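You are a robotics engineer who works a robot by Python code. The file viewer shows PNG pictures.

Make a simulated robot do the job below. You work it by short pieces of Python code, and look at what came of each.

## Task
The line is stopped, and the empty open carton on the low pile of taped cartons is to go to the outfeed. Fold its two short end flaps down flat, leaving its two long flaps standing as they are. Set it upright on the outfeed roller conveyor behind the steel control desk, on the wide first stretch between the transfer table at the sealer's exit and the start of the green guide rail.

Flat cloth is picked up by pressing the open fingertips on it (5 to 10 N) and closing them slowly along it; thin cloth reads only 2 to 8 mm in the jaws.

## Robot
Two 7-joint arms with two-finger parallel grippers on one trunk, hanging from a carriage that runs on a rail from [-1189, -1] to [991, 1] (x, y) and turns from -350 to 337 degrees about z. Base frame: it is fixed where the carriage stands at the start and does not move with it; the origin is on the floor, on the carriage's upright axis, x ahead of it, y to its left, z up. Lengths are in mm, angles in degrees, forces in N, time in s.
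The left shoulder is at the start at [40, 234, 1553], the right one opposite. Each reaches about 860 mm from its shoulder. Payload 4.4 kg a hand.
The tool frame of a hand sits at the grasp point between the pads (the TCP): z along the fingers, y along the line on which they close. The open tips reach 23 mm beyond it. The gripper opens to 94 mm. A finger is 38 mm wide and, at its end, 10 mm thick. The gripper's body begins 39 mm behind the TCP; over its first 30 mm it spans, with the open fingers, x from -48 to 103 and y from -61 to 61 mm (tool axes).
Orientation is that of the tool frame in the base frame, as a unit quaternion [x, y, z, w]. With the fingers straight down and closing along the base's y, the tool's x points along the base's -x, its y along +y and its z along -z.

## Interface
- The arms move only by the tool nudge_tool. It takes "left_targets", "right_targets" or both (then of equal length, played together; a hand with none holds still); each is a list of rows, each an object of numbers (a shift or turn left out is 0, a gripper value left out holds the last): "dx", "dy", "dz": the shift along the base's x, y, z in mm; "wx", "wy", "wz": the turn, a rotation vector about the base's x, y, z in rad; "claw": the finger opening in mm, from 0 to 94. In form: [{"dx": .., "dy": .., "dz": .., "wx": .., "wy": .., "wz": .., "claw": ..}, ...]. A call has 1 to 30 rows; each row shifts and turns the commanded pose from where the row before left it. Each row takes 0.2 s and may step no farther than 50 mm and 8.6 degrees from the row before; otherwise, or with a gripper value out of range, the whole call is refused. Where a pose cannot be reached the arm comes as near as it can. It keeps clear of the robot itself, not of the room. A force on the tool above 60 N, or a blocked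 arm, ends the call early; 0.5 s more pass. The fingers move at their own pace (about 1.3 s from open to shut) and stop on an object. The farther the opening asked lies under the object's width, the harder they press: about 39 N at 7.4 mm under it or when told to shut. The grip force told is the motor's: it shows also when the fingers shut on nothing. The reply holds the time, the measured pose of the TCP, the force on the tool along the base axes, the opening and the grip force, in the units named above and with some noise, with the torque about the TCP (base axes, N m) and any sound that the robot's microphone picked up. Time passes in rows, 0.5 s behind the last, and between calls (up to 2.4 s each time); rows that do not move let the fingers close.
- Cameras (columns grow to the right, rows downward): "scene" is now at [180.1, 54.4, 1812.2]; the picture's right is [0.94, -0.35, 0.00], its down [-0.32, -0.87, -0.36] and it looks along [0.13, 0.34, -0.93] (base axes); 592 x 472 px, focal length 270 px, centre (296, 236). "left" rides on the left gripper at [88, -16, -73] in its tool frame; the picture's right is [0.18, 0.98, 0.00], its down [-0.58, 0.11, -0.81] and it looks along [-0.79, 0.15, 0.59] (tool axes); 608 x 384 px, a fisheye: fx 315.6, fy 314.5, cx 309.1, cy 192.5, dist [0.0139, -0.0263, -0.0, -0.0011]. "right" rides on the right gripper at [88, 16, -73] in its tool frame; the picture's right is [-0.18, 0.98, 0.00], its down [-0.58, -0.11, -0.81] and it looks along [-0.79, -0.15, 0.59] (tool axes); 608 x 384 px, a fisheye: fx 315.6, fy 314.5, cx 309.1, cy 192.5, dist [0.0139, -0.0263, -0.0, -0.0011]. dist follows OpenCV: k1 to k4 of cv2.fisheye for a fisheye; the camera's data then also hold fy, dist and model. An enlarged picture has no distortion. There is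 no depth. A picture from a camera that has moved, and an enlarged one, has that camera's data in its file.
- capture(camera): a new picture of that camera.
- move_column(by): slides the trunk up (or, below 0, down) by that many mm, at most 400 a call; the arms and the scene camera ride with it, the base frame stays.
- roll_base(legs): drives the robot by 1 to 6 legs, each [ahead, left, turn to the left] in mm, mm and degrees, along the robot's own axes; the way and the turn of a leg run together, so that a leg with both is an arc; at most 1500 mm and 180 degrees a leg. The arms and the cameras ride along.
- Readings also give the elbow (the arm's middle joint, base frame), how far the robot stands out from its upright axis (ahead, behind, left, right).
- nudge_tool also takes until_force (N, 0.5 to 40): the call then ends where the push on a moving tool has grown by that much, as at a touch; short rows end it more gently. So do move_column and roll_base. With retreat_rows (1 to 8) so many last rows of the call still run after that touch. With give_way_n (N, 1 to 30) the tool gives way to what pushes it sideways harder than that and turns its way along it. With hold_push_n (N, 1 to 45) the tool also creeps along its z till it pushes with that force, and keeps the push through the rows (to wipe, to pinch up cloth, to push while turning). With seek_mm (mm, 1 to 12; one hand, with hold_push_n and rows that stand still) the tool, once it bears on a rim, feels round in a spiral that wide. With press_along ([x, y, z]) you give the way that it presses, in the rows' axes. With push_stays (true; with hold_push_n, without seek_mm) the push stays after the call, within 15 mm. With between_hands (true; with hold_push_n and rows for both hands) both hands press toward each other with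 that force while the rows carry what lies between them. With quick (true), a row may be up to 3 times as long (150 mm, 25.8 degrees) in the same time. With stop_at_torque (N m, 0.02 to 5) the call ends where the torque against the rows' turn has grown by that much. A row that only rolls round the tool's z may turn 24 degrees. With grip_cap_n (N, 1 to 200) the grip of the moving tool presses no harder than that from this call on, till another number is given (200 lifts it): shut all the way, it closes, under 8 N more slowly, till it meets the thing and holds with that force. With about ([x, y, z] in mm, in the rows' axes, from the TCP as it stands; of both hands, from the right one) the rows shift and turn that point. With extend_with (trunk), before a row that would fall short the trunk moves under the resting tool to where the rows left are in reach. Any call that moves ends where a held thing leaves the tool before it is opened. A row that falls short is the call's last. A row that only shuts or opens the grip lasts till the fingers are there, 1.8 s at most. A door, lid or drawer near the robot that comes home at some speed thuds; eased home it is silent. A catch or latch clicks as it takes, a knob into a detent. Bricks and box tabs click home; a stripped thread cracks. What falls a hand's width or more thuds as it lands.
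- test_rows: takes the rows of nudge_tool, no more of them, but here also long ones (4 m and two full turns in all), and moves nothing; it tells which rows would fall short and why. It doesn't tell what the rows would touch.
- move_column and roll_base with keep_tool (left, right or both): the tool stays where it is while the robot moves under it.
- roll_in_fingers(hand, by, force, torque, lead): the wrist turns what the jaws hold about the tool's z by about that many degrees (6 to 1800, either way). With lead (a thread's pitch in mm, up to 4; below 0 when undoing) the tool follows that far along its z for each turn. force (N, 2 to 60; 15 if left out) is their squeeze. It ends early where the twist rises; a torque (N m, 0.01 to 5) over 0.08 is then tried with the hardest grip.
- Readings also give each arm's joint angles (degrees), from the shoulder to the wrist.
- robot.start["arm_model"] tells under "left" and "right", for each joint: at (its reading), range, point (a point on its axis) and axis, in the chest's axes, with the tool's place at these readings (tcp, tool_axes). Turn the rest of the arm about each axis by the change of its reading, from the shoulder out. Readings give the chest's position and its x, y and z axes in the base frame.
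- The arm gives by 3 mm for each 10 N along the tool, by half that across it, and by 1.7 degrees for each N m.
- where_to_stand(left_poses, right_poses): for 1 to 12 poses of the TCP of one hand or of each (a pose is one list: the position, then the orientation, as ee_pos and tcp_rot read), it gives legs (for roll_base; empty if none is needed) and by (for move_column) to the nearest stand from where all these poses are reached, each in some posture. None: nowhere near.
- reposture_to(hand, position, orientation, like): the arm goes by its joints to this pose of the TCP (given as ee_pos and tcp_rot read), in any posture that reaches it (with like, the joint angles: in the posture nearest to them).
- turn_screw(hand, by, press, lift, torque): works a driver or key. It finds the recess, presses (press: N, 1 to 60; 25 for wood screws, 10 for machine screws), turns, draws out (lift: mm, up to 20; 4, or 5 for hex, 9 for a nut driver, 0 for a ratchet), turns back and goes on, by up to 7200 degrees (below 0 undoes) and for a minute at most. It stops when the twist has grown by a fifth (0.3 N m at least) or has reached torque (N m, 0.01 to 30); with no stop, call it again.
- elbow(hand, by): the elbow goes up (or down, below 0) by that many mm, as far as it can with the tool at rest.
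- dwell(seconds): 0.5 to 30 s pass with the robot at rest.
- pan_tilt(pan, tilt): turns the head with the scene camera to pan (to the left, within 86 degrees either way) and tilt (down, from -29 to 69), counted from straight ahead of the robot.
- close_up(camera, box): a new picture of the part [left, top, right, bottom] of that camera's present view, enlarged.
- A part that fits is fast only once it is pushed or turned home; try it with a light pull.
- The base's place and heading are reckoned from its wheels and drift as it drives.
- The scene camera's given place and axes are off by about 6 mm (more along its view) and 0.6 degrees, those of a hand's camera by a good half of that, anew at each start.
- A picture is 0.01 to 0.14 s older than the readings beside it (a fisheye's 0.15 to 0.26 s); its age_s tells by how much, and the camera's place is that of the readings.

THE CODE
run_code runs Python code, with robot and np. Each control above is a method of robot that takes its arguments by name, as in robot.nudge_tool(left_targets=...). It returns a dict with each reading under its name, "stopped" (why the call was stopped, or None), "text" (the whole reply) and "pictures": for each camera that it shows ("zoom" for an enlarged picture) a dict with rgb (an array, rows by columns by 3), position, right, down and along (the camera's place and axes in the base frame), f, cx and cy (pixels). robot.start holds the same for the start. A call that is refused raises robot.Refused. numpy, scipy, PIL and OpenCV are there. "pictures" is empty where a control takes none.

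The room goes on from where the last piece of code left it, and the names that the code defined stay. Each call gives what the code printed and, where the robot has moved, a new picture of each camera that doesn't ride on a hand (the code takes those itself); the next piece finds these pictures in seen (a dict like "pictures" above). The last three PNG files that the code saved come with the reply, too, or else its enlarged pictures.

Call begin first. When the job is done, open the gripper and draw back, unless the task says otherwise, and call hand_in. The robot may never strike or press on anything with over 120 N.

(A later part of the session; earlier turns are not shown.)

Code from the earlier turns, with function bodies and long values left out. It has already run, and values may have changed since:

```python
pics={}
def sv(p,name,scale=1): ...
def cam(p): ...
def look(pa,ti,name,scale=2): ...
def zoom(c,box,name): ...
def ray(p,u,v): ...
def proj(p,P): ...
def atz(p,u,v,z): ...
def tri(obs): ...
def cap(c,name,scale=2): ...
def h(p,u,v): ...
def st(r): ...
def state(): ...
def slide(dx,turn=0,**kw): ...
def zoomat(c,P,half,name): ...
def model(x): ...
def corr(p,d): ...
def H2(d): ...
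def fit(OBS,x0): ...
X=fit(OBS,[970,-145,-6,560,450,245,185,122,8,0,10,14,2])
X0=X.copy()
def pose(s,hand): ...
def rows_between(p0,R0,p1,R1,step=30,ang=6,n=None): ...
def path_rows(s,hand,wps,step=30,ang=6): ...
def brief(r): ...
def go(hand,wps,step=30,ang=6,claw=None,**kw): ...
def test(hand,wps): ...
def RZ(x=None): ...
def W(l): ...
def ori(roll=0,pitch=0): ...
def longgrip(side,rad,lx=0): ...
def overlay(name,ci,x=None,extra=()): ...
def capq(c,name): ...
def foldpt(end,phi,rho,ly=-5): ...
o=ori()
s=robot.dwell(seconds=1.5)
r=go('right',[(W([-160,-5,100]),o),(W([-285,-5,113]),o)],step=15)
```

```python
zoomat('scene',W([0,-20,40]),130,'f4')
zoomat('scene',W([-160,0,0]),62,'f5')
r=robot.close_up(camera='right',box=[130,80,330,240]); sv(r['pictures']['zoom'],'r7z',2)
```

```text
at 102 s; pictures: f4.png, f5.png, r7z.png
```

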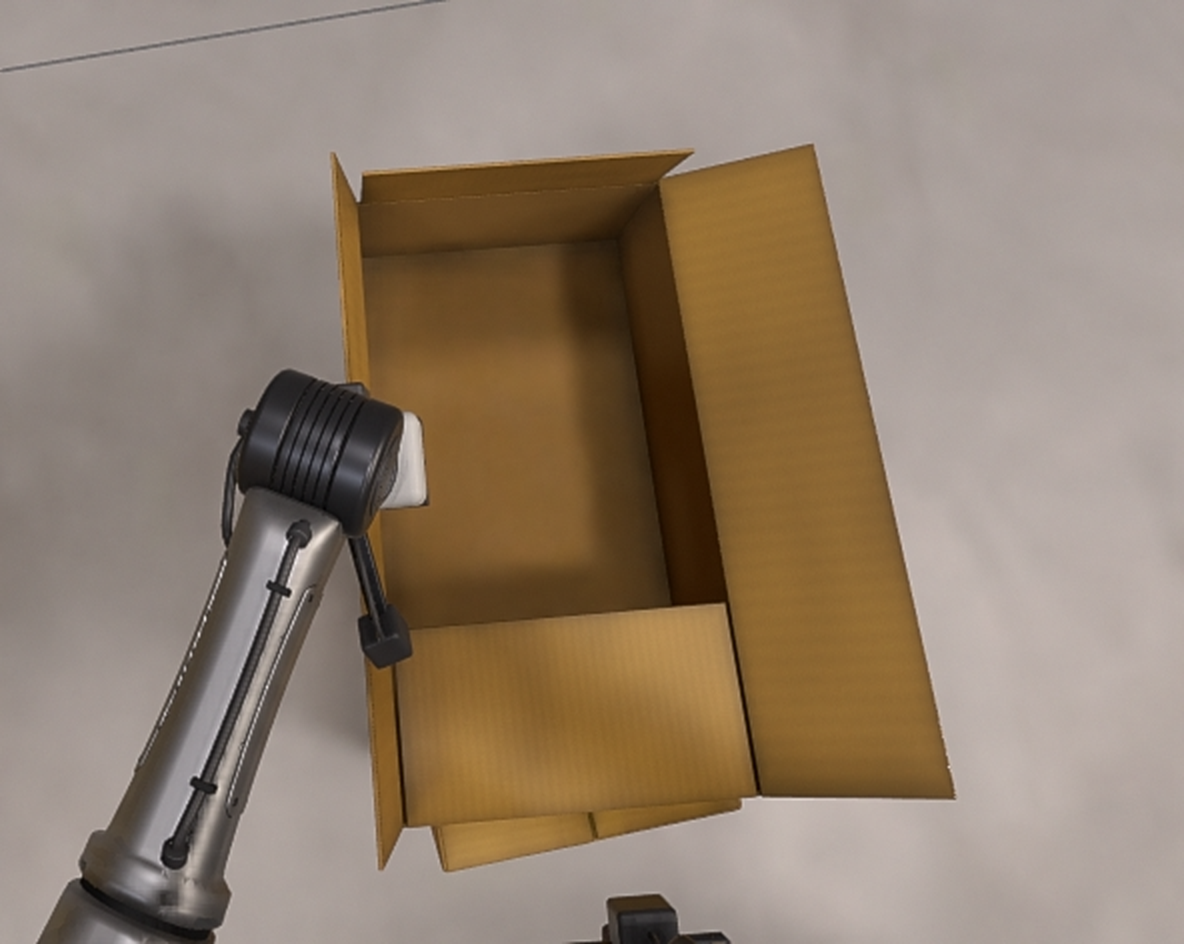

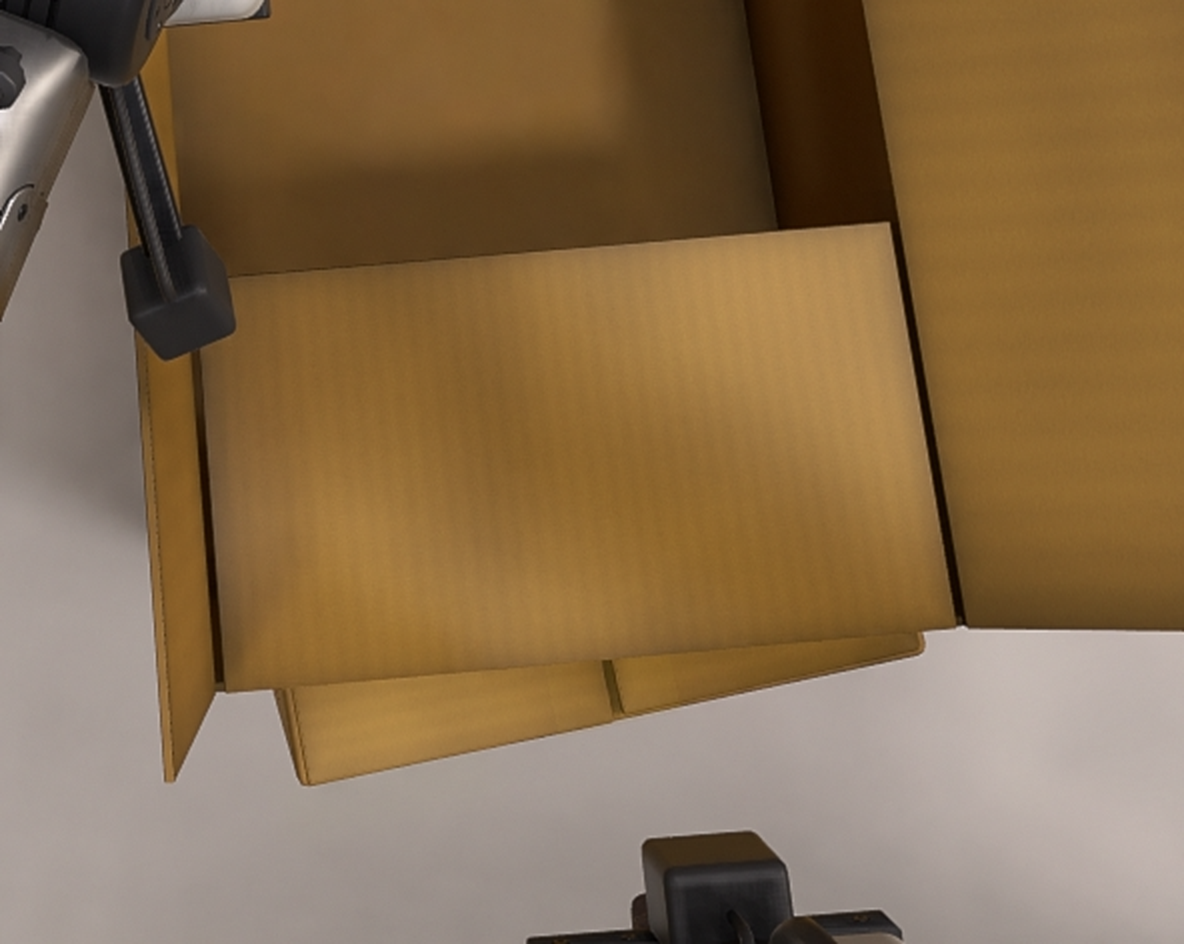

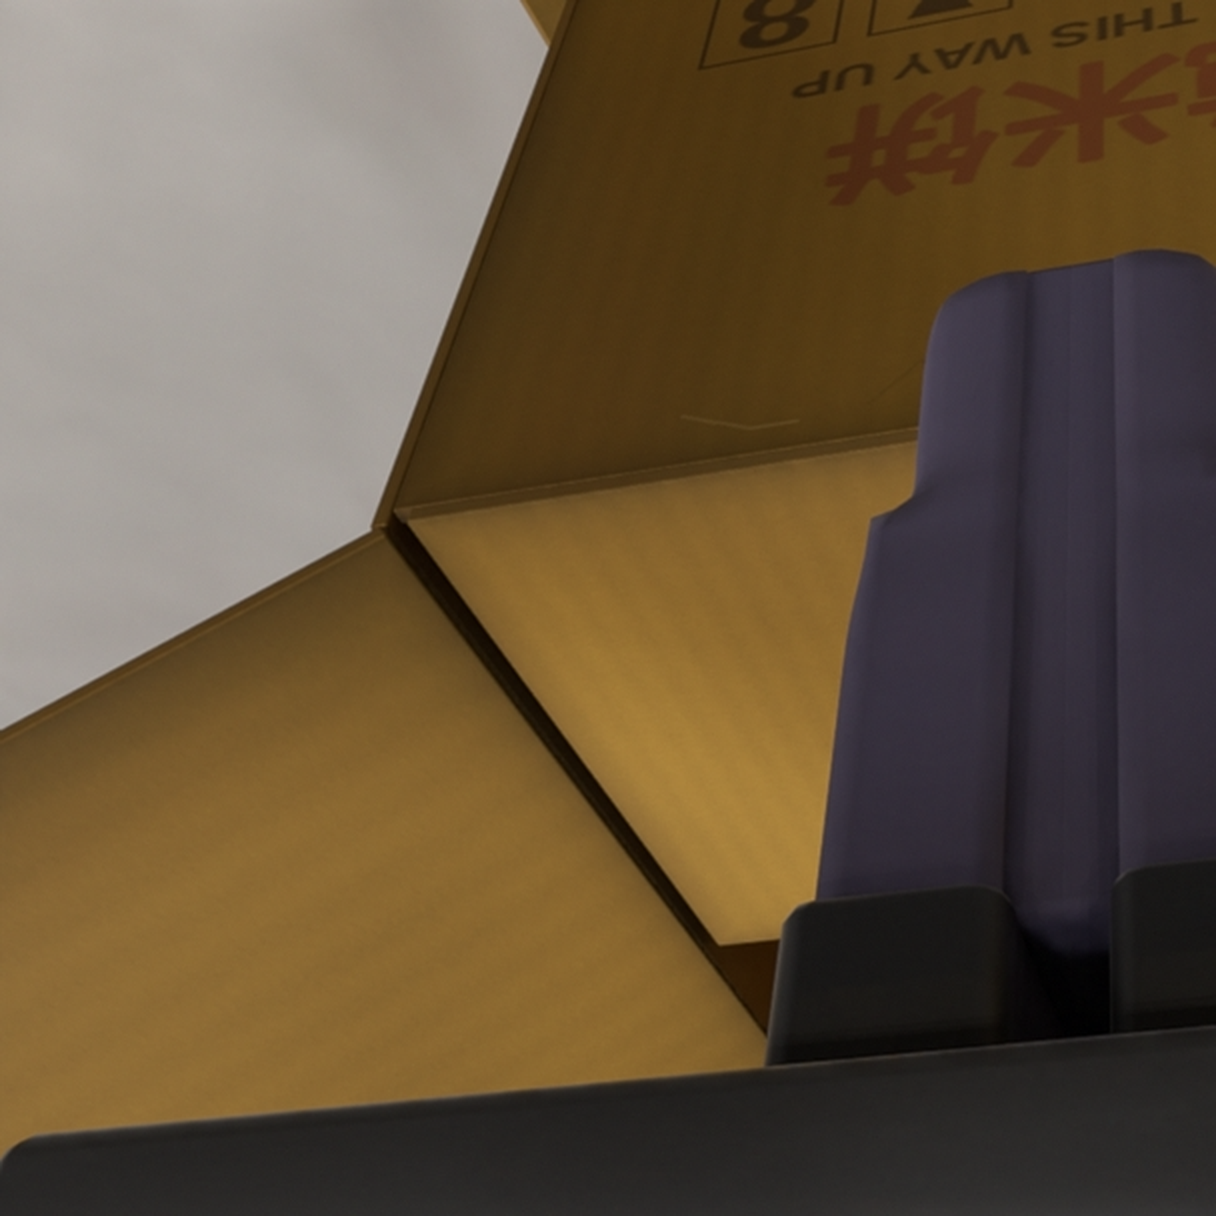

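```python
def ang_from(name,ci,key,uv,idx,x=None,rng=(-120,150)):
    x=(X if x is None else x).copy(); q=corr(pics[name],X0[13+6*ci:19+6*ci]); best=[]
    for a in np.arange(rng[0],rng[1],.25):
        x[idx]=a; best.append((np.linalg.norm(proj(q,model(x)[key])[0]*2+.5-uv),a))
    return min(best)
print('f3',ang_from('f3',0,'RLf',(829,116),11))
print('f4',ang_from('f4',0,'RLf',(814,144),11),ang_from('f4',0,'RLn',(955,798),11),ang_from('r7',2,'RLn',(145,434),11))
print('near',ang_from('r7',2,'nfL',(918,383),8),ang_from('r7',2,'nfR',(474,433),8))
robot.dwell(seconds=8)
zoomat('scene',W([0,-20,40]),130,'f6')
```

```text
f3 (np.float64(4.50912901349361), np.float64(37.0))
f4 (np.float64(3.5133139203398493), np.float64(52.25)) (np.float64(2.960514562130878), np.float64(65.25)) (np.float64(10.855132441051811), np.float64(55.0))
near (np.float64(0.49387267858971695), np.float64(-88.5)) (np.float64(4.36419160405578), np.float64(-87.5))
at 110 s; pictures: scene, f6.png
```

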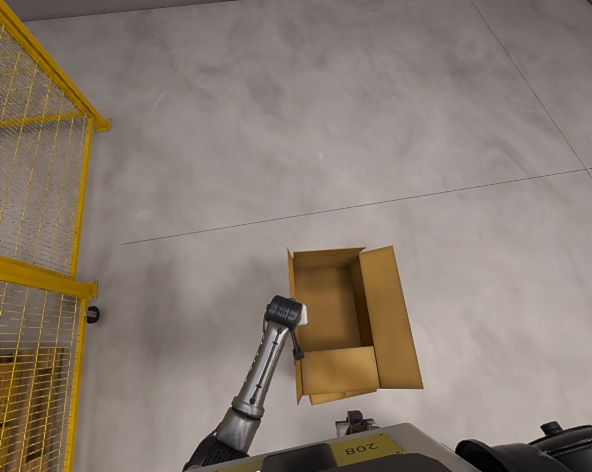

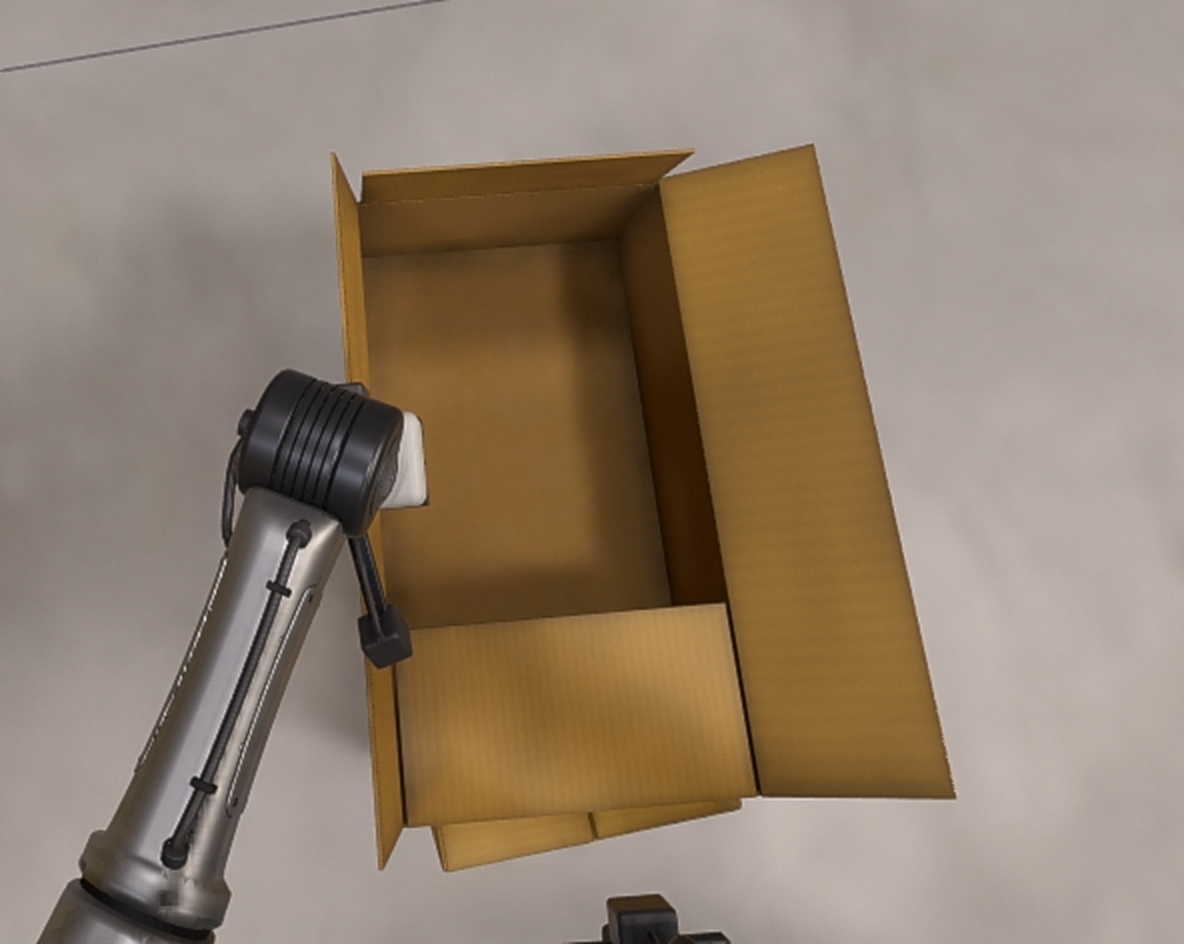

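```python
X[8]=-89; X[11]=56
pa,oa=longgrip('R',190)
wps=[(W([-280,-20,215]),ori()),(W([-100,-200,230]),ori(roll=25)),(W([0,-290,180]),oa),(pa,oa)]
test('right',wps+[longgrip('R',105)])
```

```text
every row is in reach
at 111 s; pictures: scene
```

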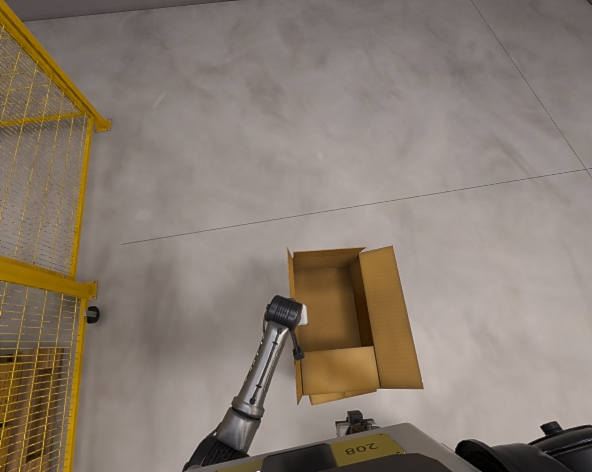

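```python
r=go('right',wps,step=25,ang=5,claw=70); brief(r)
capq('right','r8'); overlay('r8',2)
zoomat('scene',W([0,-80,40]),150,'f7'); overlay('f7',0)
```

```text
t 116.8 stopped None
  left [973.3, -22.6, 843.6] [0.053, 0.997, -0.064, -0.005] F [0.5, 0.3, 0.1] M [0.1, -0.02, -0.02] w 2.5 39.2 elb [703.2, 168.4, 1058.5] q [-9.5, -7.6, -31.2, 89.6, -4.7, -82.4, 24.5]
  right [926.7, -432.1, 851.6] [0.05, 0.882, 0.468, 0.028] F [-0.7, -0.3, 0.6] M [0.01, 0.01, 0.0] w 70.5 0.0 elb [732.9, -543.4, 1210.8] q [-7.7, 58.1, -41.9, 68.4, 139.4, -58.6, -47.1]
at 117 s; pictures: scene, r8.png, f7.png
```

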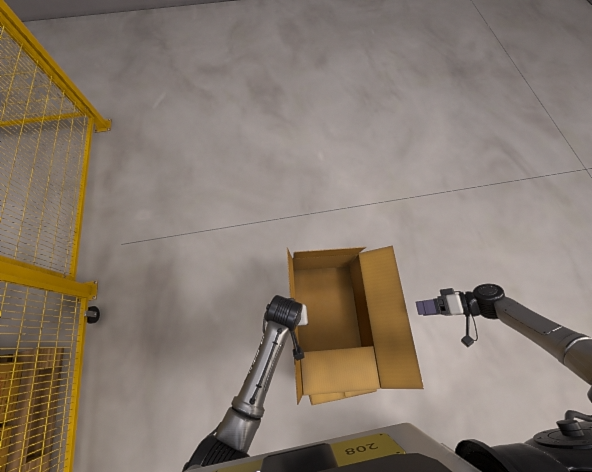

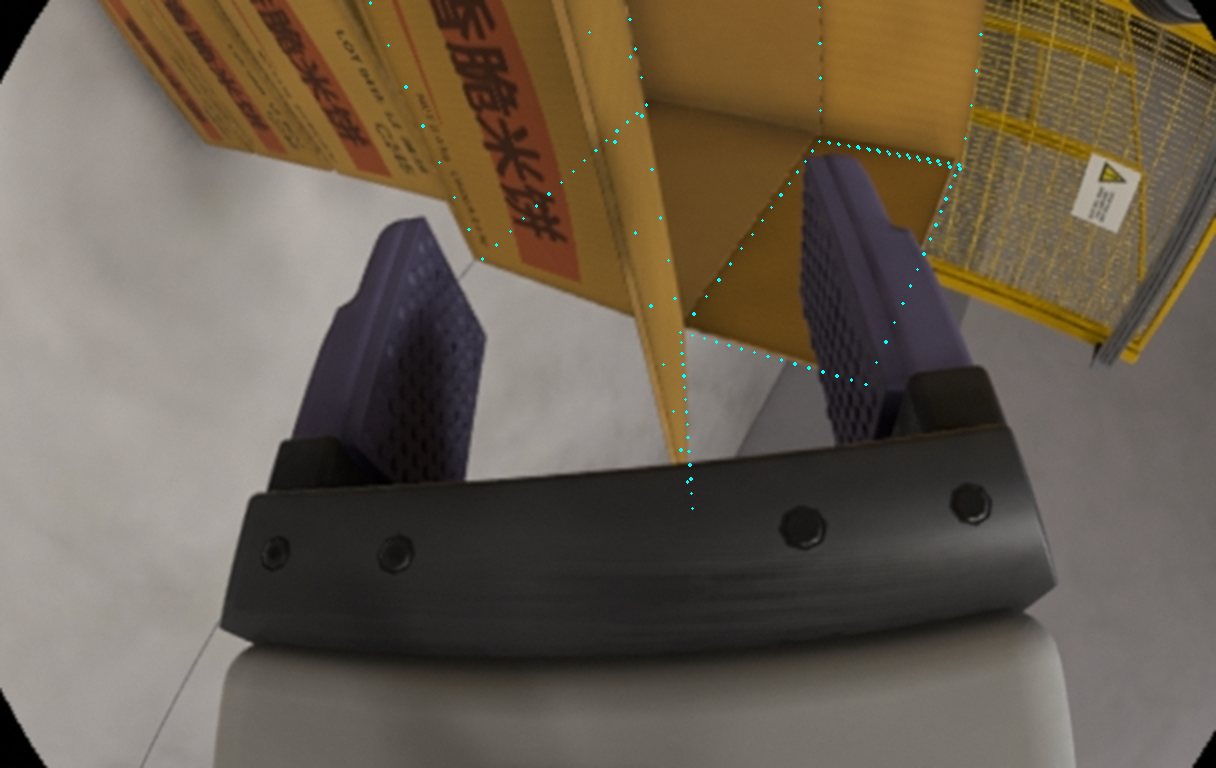

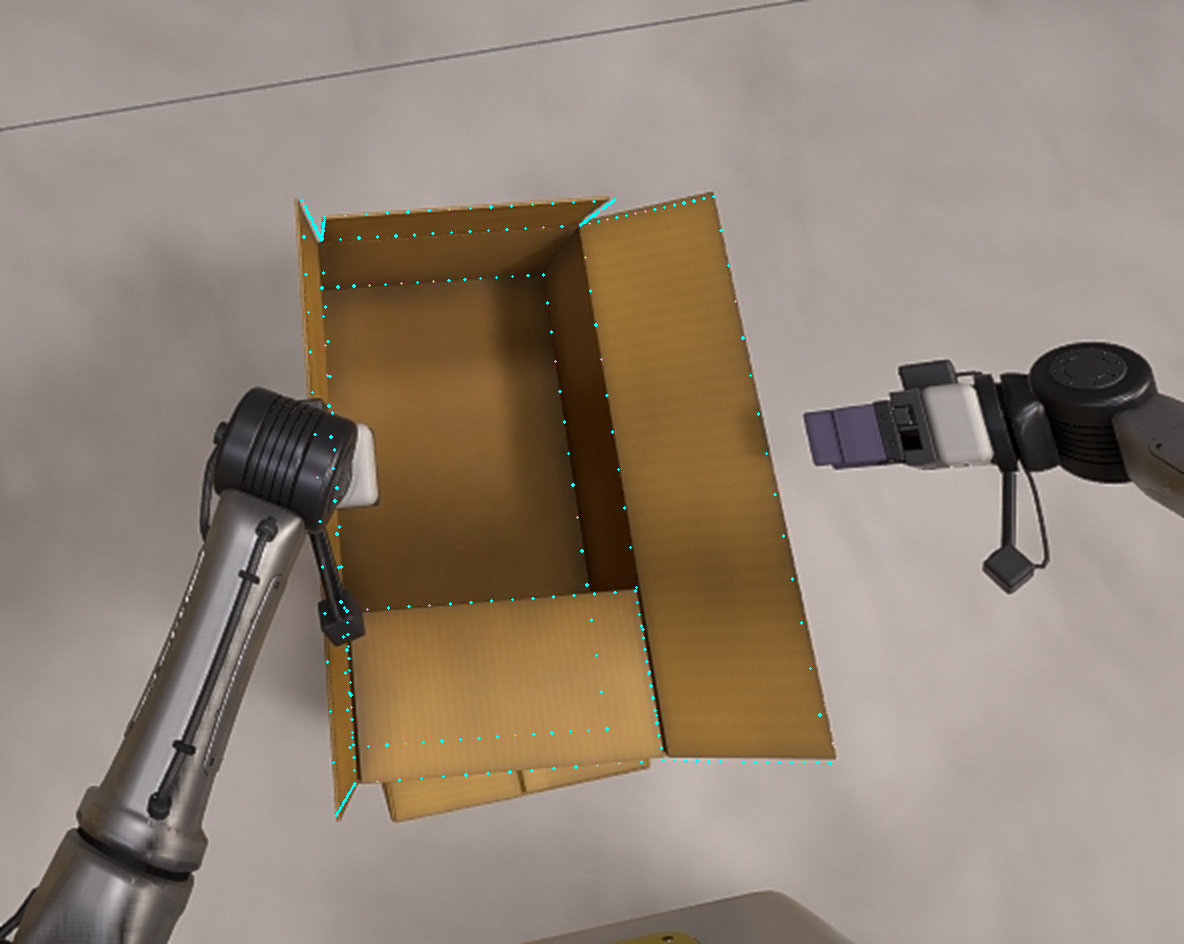

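```python
def rg(a,rad):
    X[11]=a; return longgrip('R',rad)
r=go('right',[rg(58,105)],step=12,claw=40,until_force=3); brief(r)
r=robot.nudge_tool(right_targets=[{'claw':22},{},{}])
capq('right','r9')
r=go('right',[rg(a,105) for a in np.linspace(55,12,16)],step=10,ang=3.2,until_force=4); brief(r)
X[11]=13.1
capq('right','r10')
zoomat('scene',W([0,0,40]),120,'f8'); overlay('f8',0)
```

```text
t 121.3 stopped None
  left [973.3, -22.7, 843.6] [0.053, 0.997, -0.064, -0.005] F [-0.7, 0.2, -1.1] M [0.06, -0.01, 0.01] w 2.5 38.6 elb [705.4, 168.7, 1059.7] q [-9.5, -7.6, -31.2, 89.7, -4.7, -82.5, 24.6]
  right [935.0, -361.9, 799.9] [0.049, 0.874, 0.483, 0.027] F [0.0, 0.1, -0.6] M [-0.04, 0.03, 0.01] w 40.3 0.0 elb [742.6, -497.1, 1161.2] q [-3.0, 48.1, -46.0, 62.4, 136.1, -56.4, -47.4]
t 126.7 stopped None
  left [973.3, -22.5, 843.7] [0.053, 0.997, -0.064, -0.005] F [0.0, 1.1, 0.1] M [0.09, -0.02, -0.04] w 2.5 39.0 elb [702.9, 168.8, 1060.1] q [-9.5, -7.6, -31.2, 89.6, -4.8, -82.5, 24.6]
  right [942.1, -300.3, 845.6] [0.053, 0.993, 0.106, 0.005] F [-0.6, 0.3, 0.0] M [0.02, 0.0, -0.03] w 22.3 0.1 elb [791.7, -536.0, 1217.3] q [12.2, 58.4, -72.2, 104.4, 41.5, -43.9, 59.4]
at 127 s; pictures: scene, r9.png, r10.png, f8.png
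```

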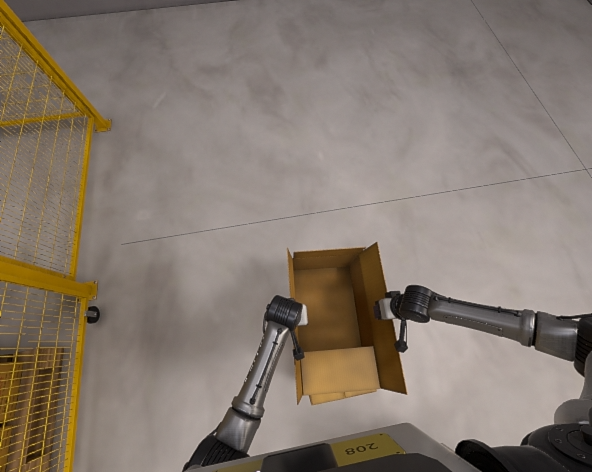

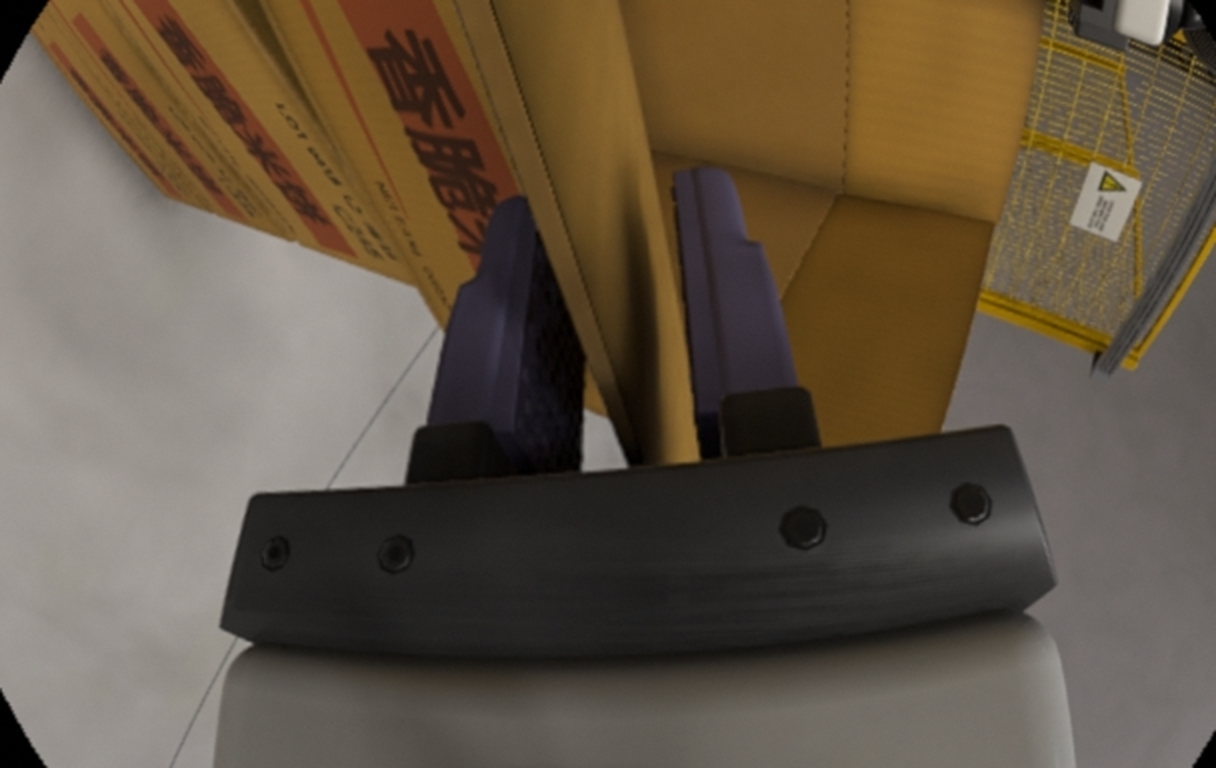

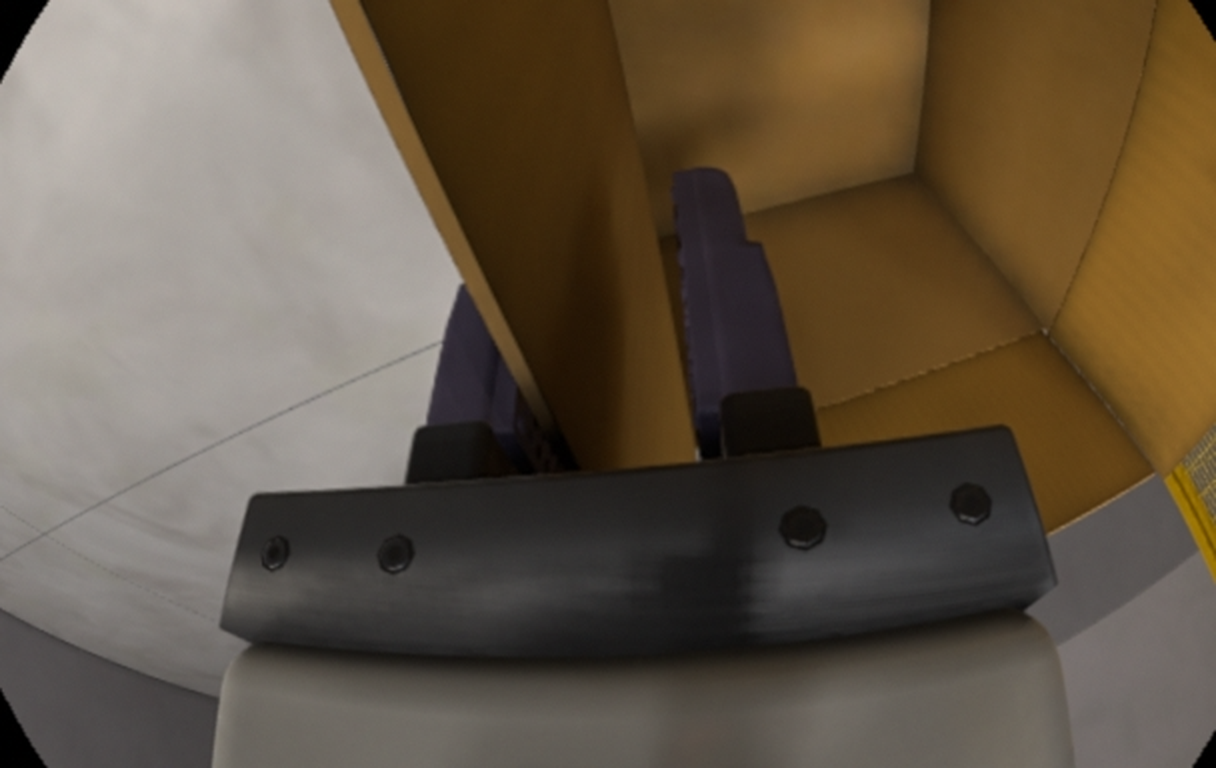

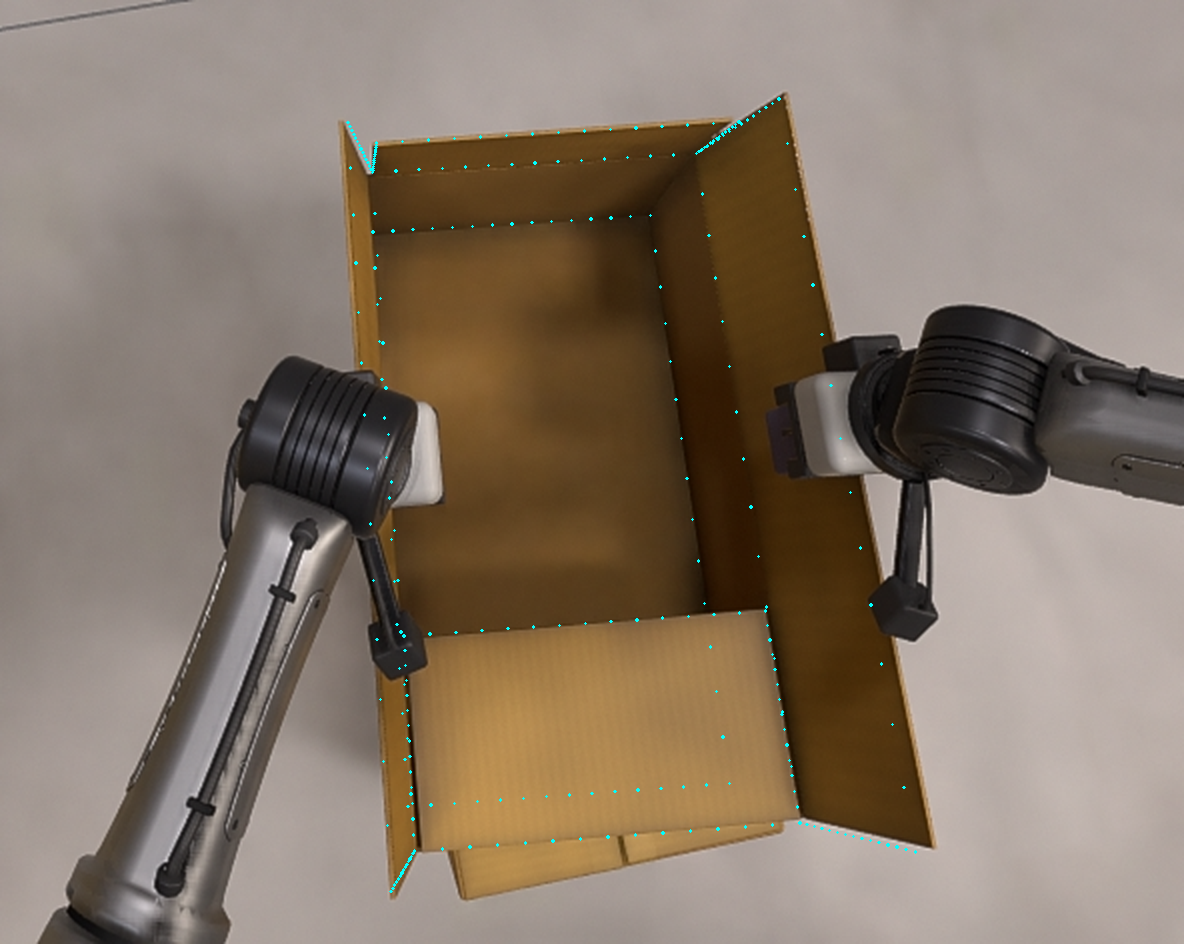

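```python
r=go('right',[rg(a,105) for a in (10,8.5,7.2)],step=10,ang=3.2,until_force=4)
r=go('right',[rg(13,105)],step=10,ang=3.2,claw=50)
r=go('right',[rg(13,200)],step=20); brief(r)
X[11]=13.1
robot.dwell(seconds=3)
zoomat('scene',W([0,0,40]),120,'f9'); overlay('f9',0)
```

```text
t 131.8 stopped None
  left [973.3, -22.6, 843.7] [0.053, 0.997, -0.064, -0.005] F [0.9, -0.2, -0.5] M [0.07, 0.04, -0.03] w 2.5 39.0 elb [702.9, 169.3, 1065.7] q [-9.5, -7.6, -31.2, 89.4, -4.8, -82.3, 24.6]
  right [939.6, -320.3, 939.2] [0.056, 0.992, 0.116, 0.004] F [-0.1, -0.1, 0.5] M [-0.02, 0.01, 0.04] w 50.5 0.1 elb [782.5, -579.3, 1282.6] q [14.7, 70.5, -70.4, 119.8, 46.8, -47.5, 61.4]
at 135 s; pictures: scene, f9.png
```

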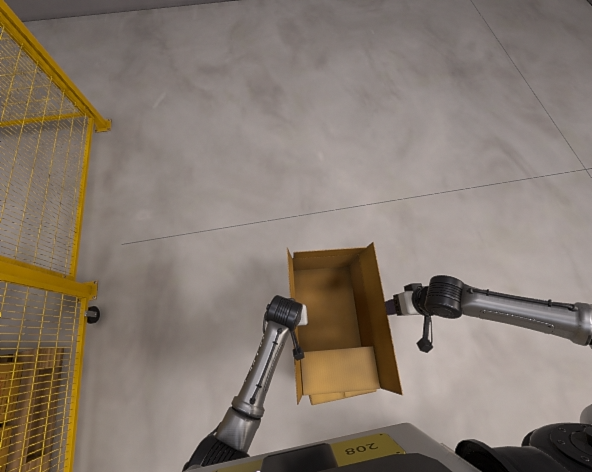

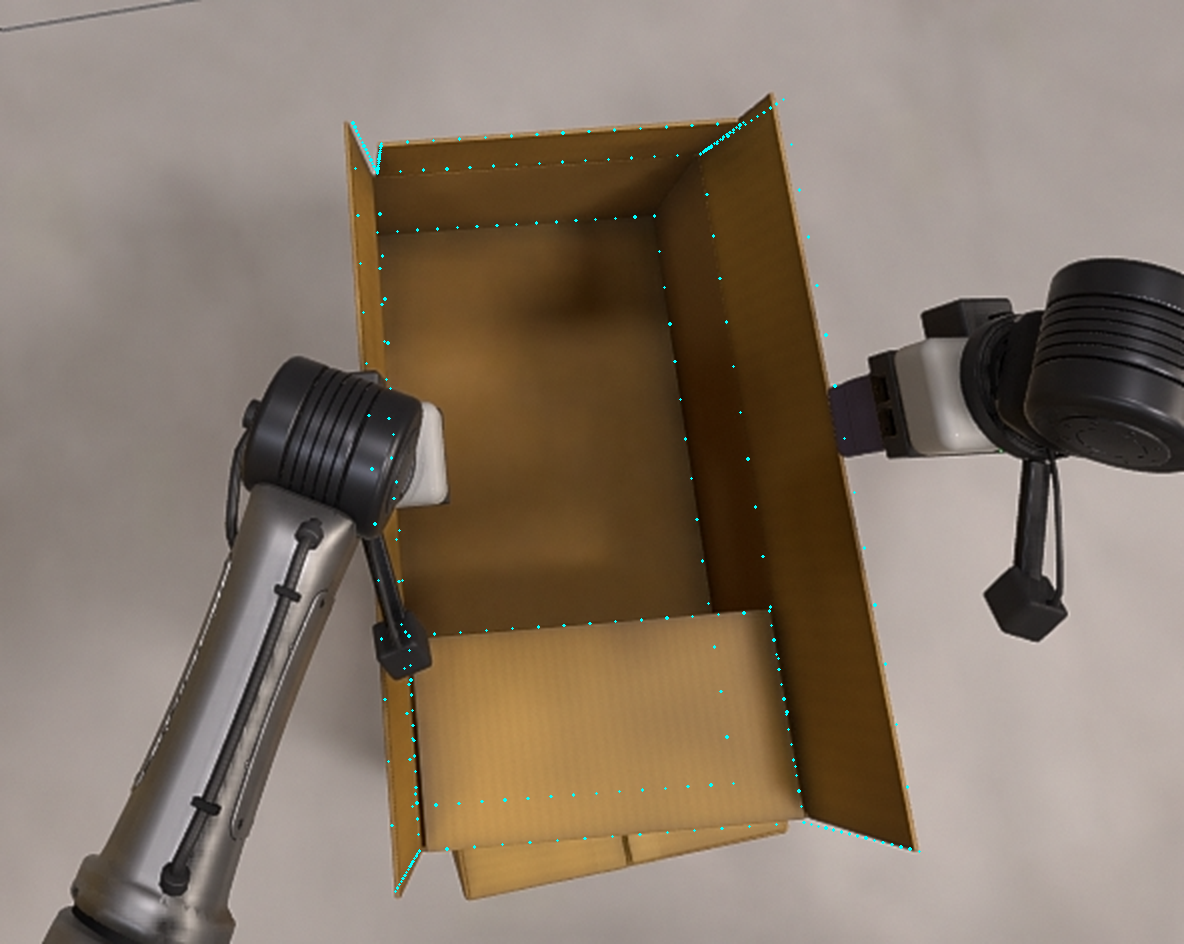

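```python
o=ori()
r=go('right',[(W([120,-90,230]),o),(W([265,-10,215]),o)],claw=0,step=25,ang=4); brief(r)
r=go('right',[(W([265,-5,113]),o)],step=15,until_force=4); brief(r)
capq('right','r11')
r=go('right',[(foldpt('f',ph,rh),o) for ph,rh in [(0,91),(10,92),(20,93),(30,95),(40,97),(50,99),(60,102),(70,104),(78,106)]],step=10,until_force=4); brief(r)
capq('right','r12')
zoomat('scene',W([0,0,40]),120,'f10')
```

```text
t 138.4 stopped None
  left [973.3, -22.5, 843.7] [0.053, 0.997, -0.064, -0.005] F [0.6, 0.6, 0.1] M [0.07, -0.05, 0.02] w 2.5 38.9 elb [705.8, 166.7, 1062.1] q [-9.5, -7.6, -31.2, 89.6, -4.8, -82.5, 24.5]
  right [1219.3, -196.5, 960.4] [0.059, 0.998, 0.002, 0.001] F [-0.7, -0.1, -0.5] M [-0.02, -0.03, 0.0] w 0.0 26.7 elb [976.2, -401.3, 1194.6] q [43.8, 31.1, -67.1, 81.1, 52.5, -80.1, 51.8]
t 143.4 stopped None
  left [973.3, -22.6, 843.6] [0.053, 0.997, -0.064, -0.005] F [0.5, 1.2, -0.3] M [0.07, 0.0, -0.02] w 2.5 39.3 elb [705.8, 166.7, 1062.1] q [-9.5, -7.6, -31.2, 89.6, -4.8, -82.5, 24.5]
  right [1219.1, -187.8, 856.1] [0.058, 0.998, -0.003, 0.001] F [0.1, -0.7, -0.4] M [0.0, 0.03, 0.01] w 0.0 27.4 elb [974.2, -351.1, 1162.0] q [40.3, 22.2, -69.9, 60.5, 49.7, -67.2, 44.9]
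t 150.7 stopped None
  left [973.3, -22.6, 843.6] [0.053, 0.997, -0.064, -0.005] F [-0.4, 0.1, 0.4] M [0.08, 0.03, -0.02] w 2.5 38.4 elb [705.8, 166.7, 1062.1] q [-9.5, -7.6, -31.2, 89.6, -4.7, -82.5, 24.5]
  right [1092.7, -177.7, 787.8] [0.054, 0.999, 0.002, -0.001] F [0.1, 0.7, 0.7] M [0.0, -0.02, -0.02] w 0.0 27.1 elb [902.5, -378.8, 1130.5] q [27.5, 27.2, -73.4, 73.3, 39.7, -61.8, 56.9]
at 151 s; pictures: scene, r11.png, r12.png, f10.png
```

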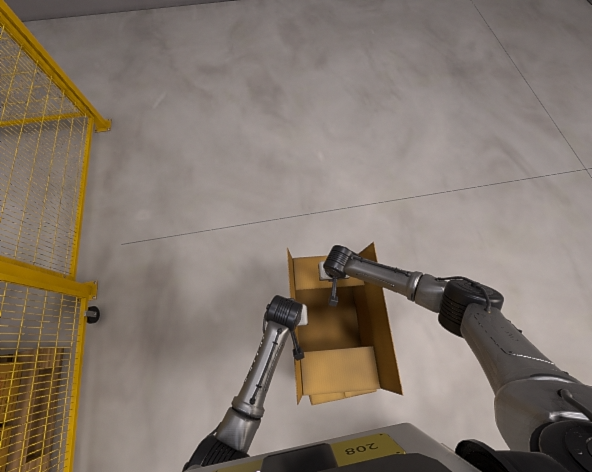

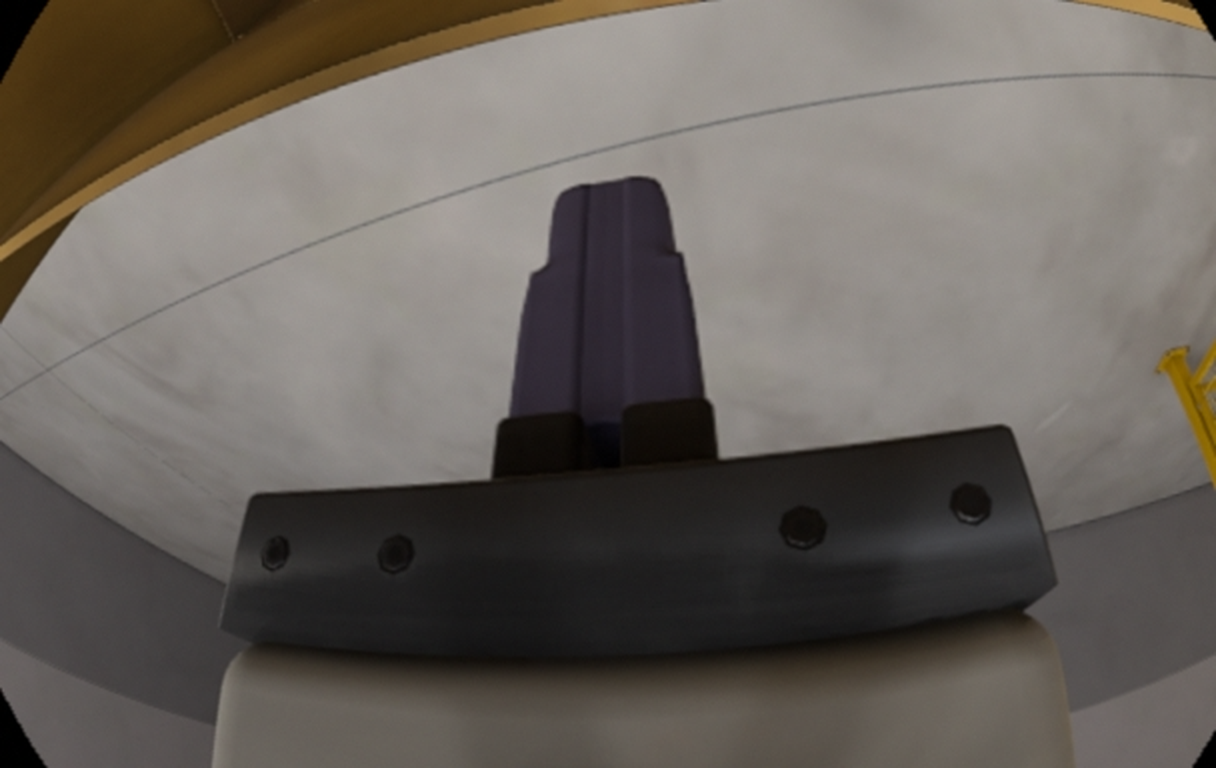

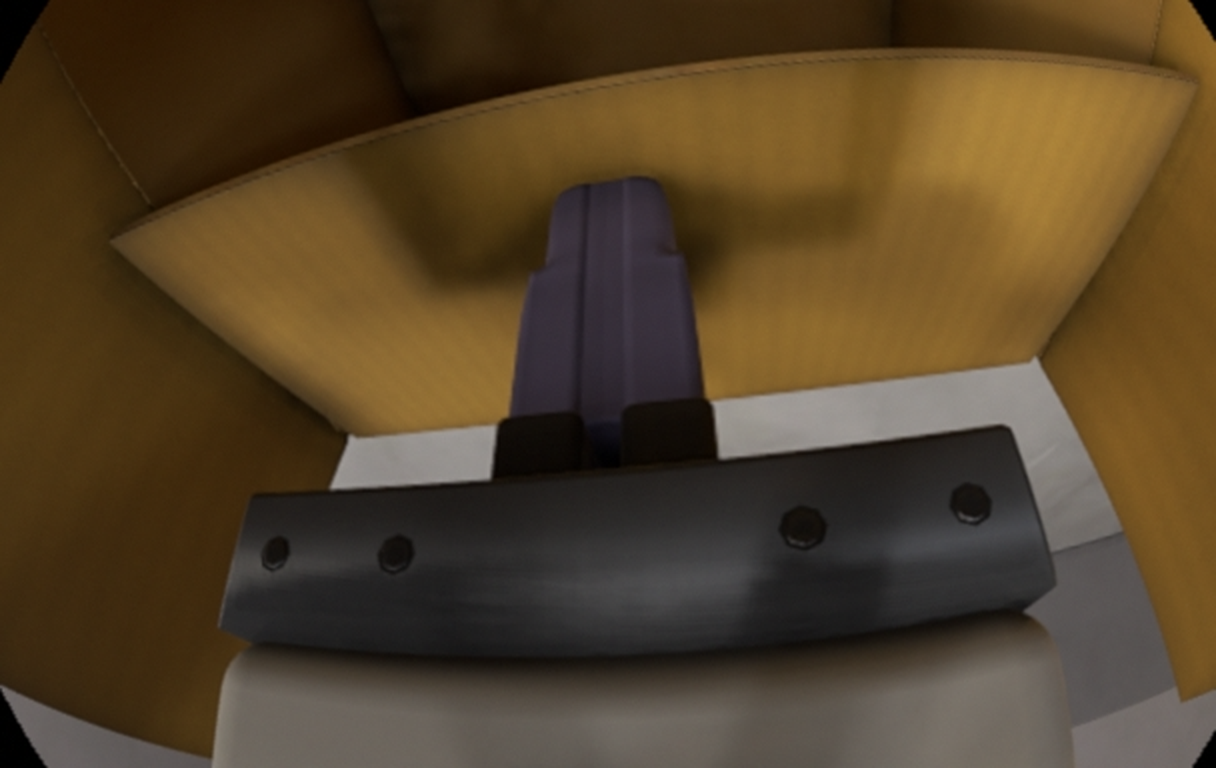

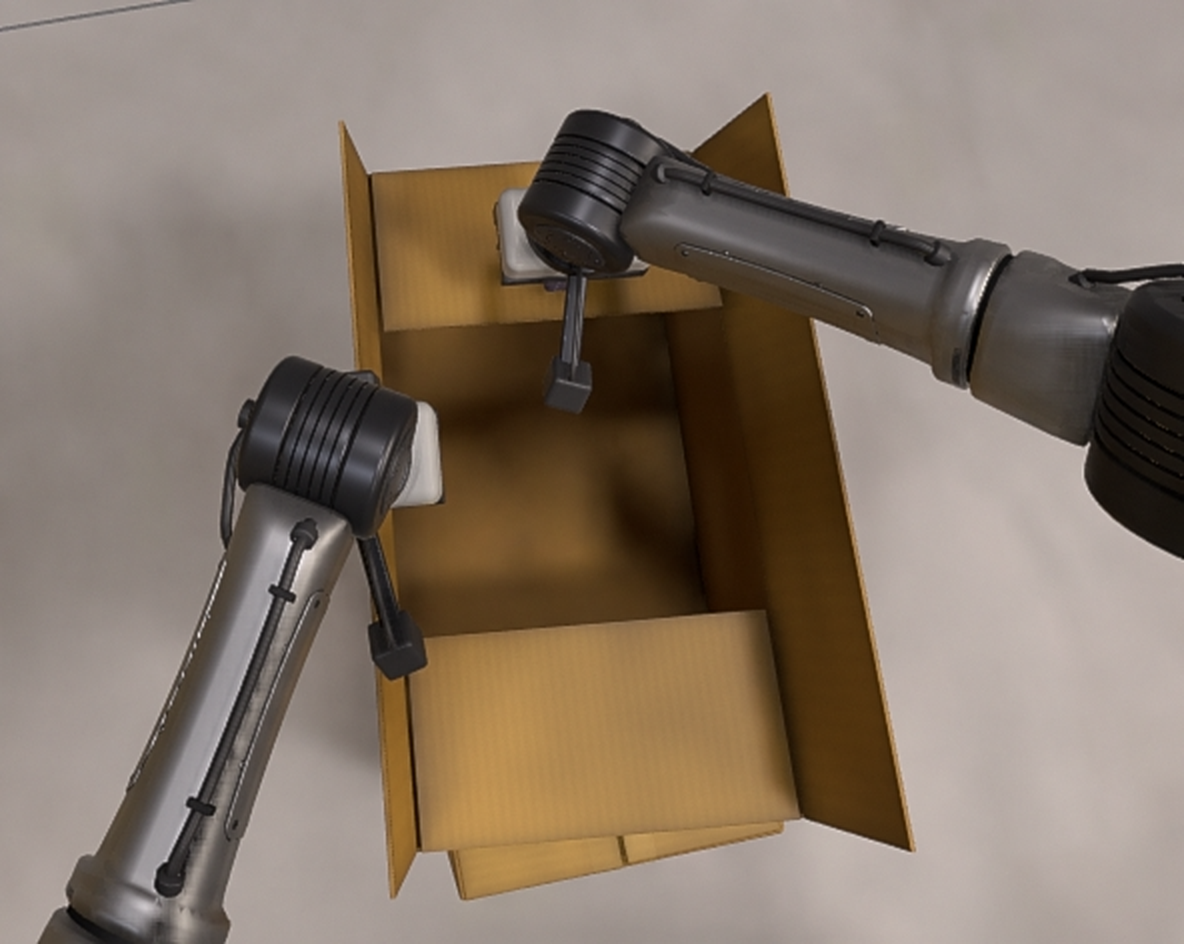

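```python
r=robot.nudge_tool(right_targets=[{'dz':-2}]*5,until_force=2.5); brief(r)
capq('right','r13')
r=robot.close_up(camera='right',box=[20,40,200,220]); sv(r['pictures']['zoom'],'r13z',1)
```

```text
t 152.1 stopped None
  left [973.3, -22.6, 843.6] [0.053, 0.997, -0.064, -0.005] F [-0.3, 0.5, 0.4] M [0.07, 0.03, -0.03] w 2.5 38.9 elb [705.8, 166.7, 1062.1] q [-9.5, -7.6, -31.2, 89.6, -4.7, -82.5, 24.5]
  right [1093.1, -177.2, 777.2] [0.054, 0.999, 0.002, -0.002] F [0.3, 0.0, -0.3] M [0.02, 0.03, -0.01] w 0.0 27.1 elb [906.3, -370.7, 1122.3] q [27.3, 25.9, -73.4, 70.4, 39.7, -60.3, 55.8]
at 152 s; pictures: scene, r13.png, r13z.png
```

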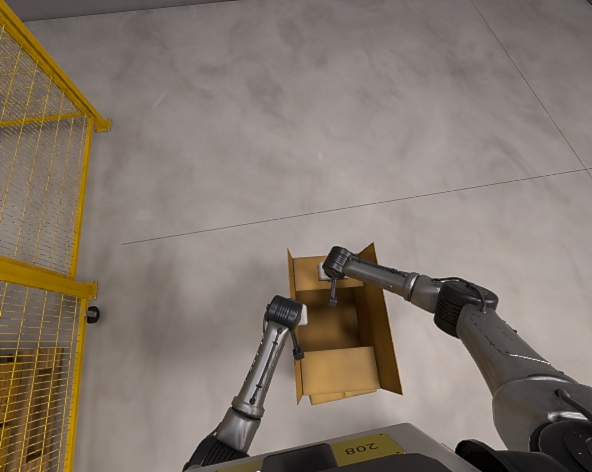

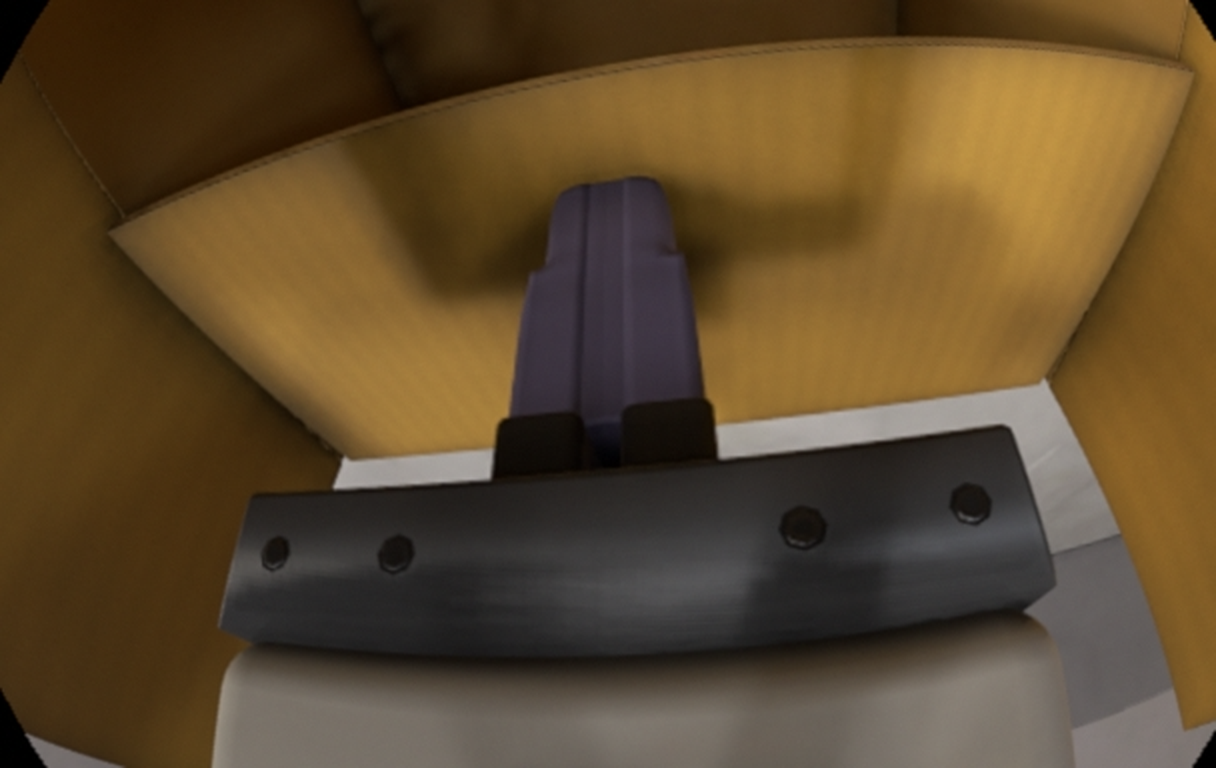

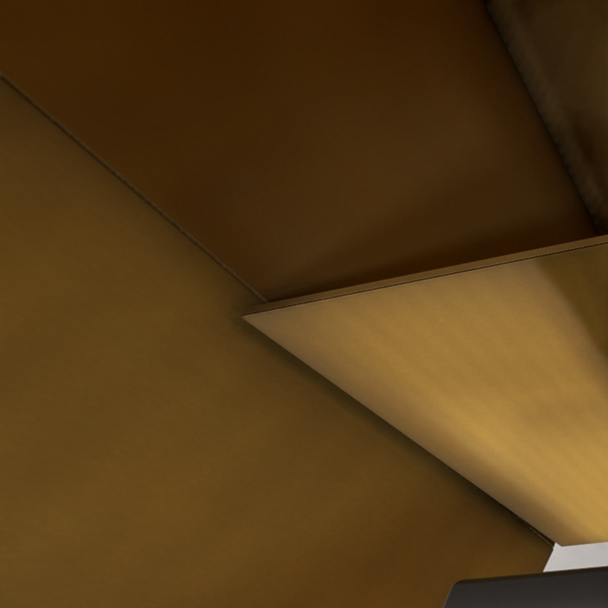

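```python
r=robot.nudge_tool(right_targets=[{'dz':-1}]*4,until_force=2.0); brief(r)
r=robot.close_up(camera='right',box=[20,40,200,220]); sv(r['pictures']['zoom'],'r14z',1)
```

```text
t 153.4 stopped None
  left [973.3, -22.6, 843.6] [0.053, 0.997, -0.064, -0.005] F [-0.3, 1.4, 0.0] M [0.05, 0.0, -0.01] w 2.5 38.5 elb [705.8, 166.7, 1062.1] q [-9.5, -7.6, -31.2, 89.6, -4.7, -82.5, 24.5]
  right [1092.4, -177.8, 775.3] [0.054, 0.999, 0.002, -0.002] F [-0.6, -0.7, 0.5] M [-0.02, 0.01, 0.01] w 0.0 27.1 elb [904.9, -371.6, 1120.6] q [27.2, 25.6, -73.4, 69.5, 39.7, -59.7, 55.5]
at 153 s; pictures: scene, r14z.png
```

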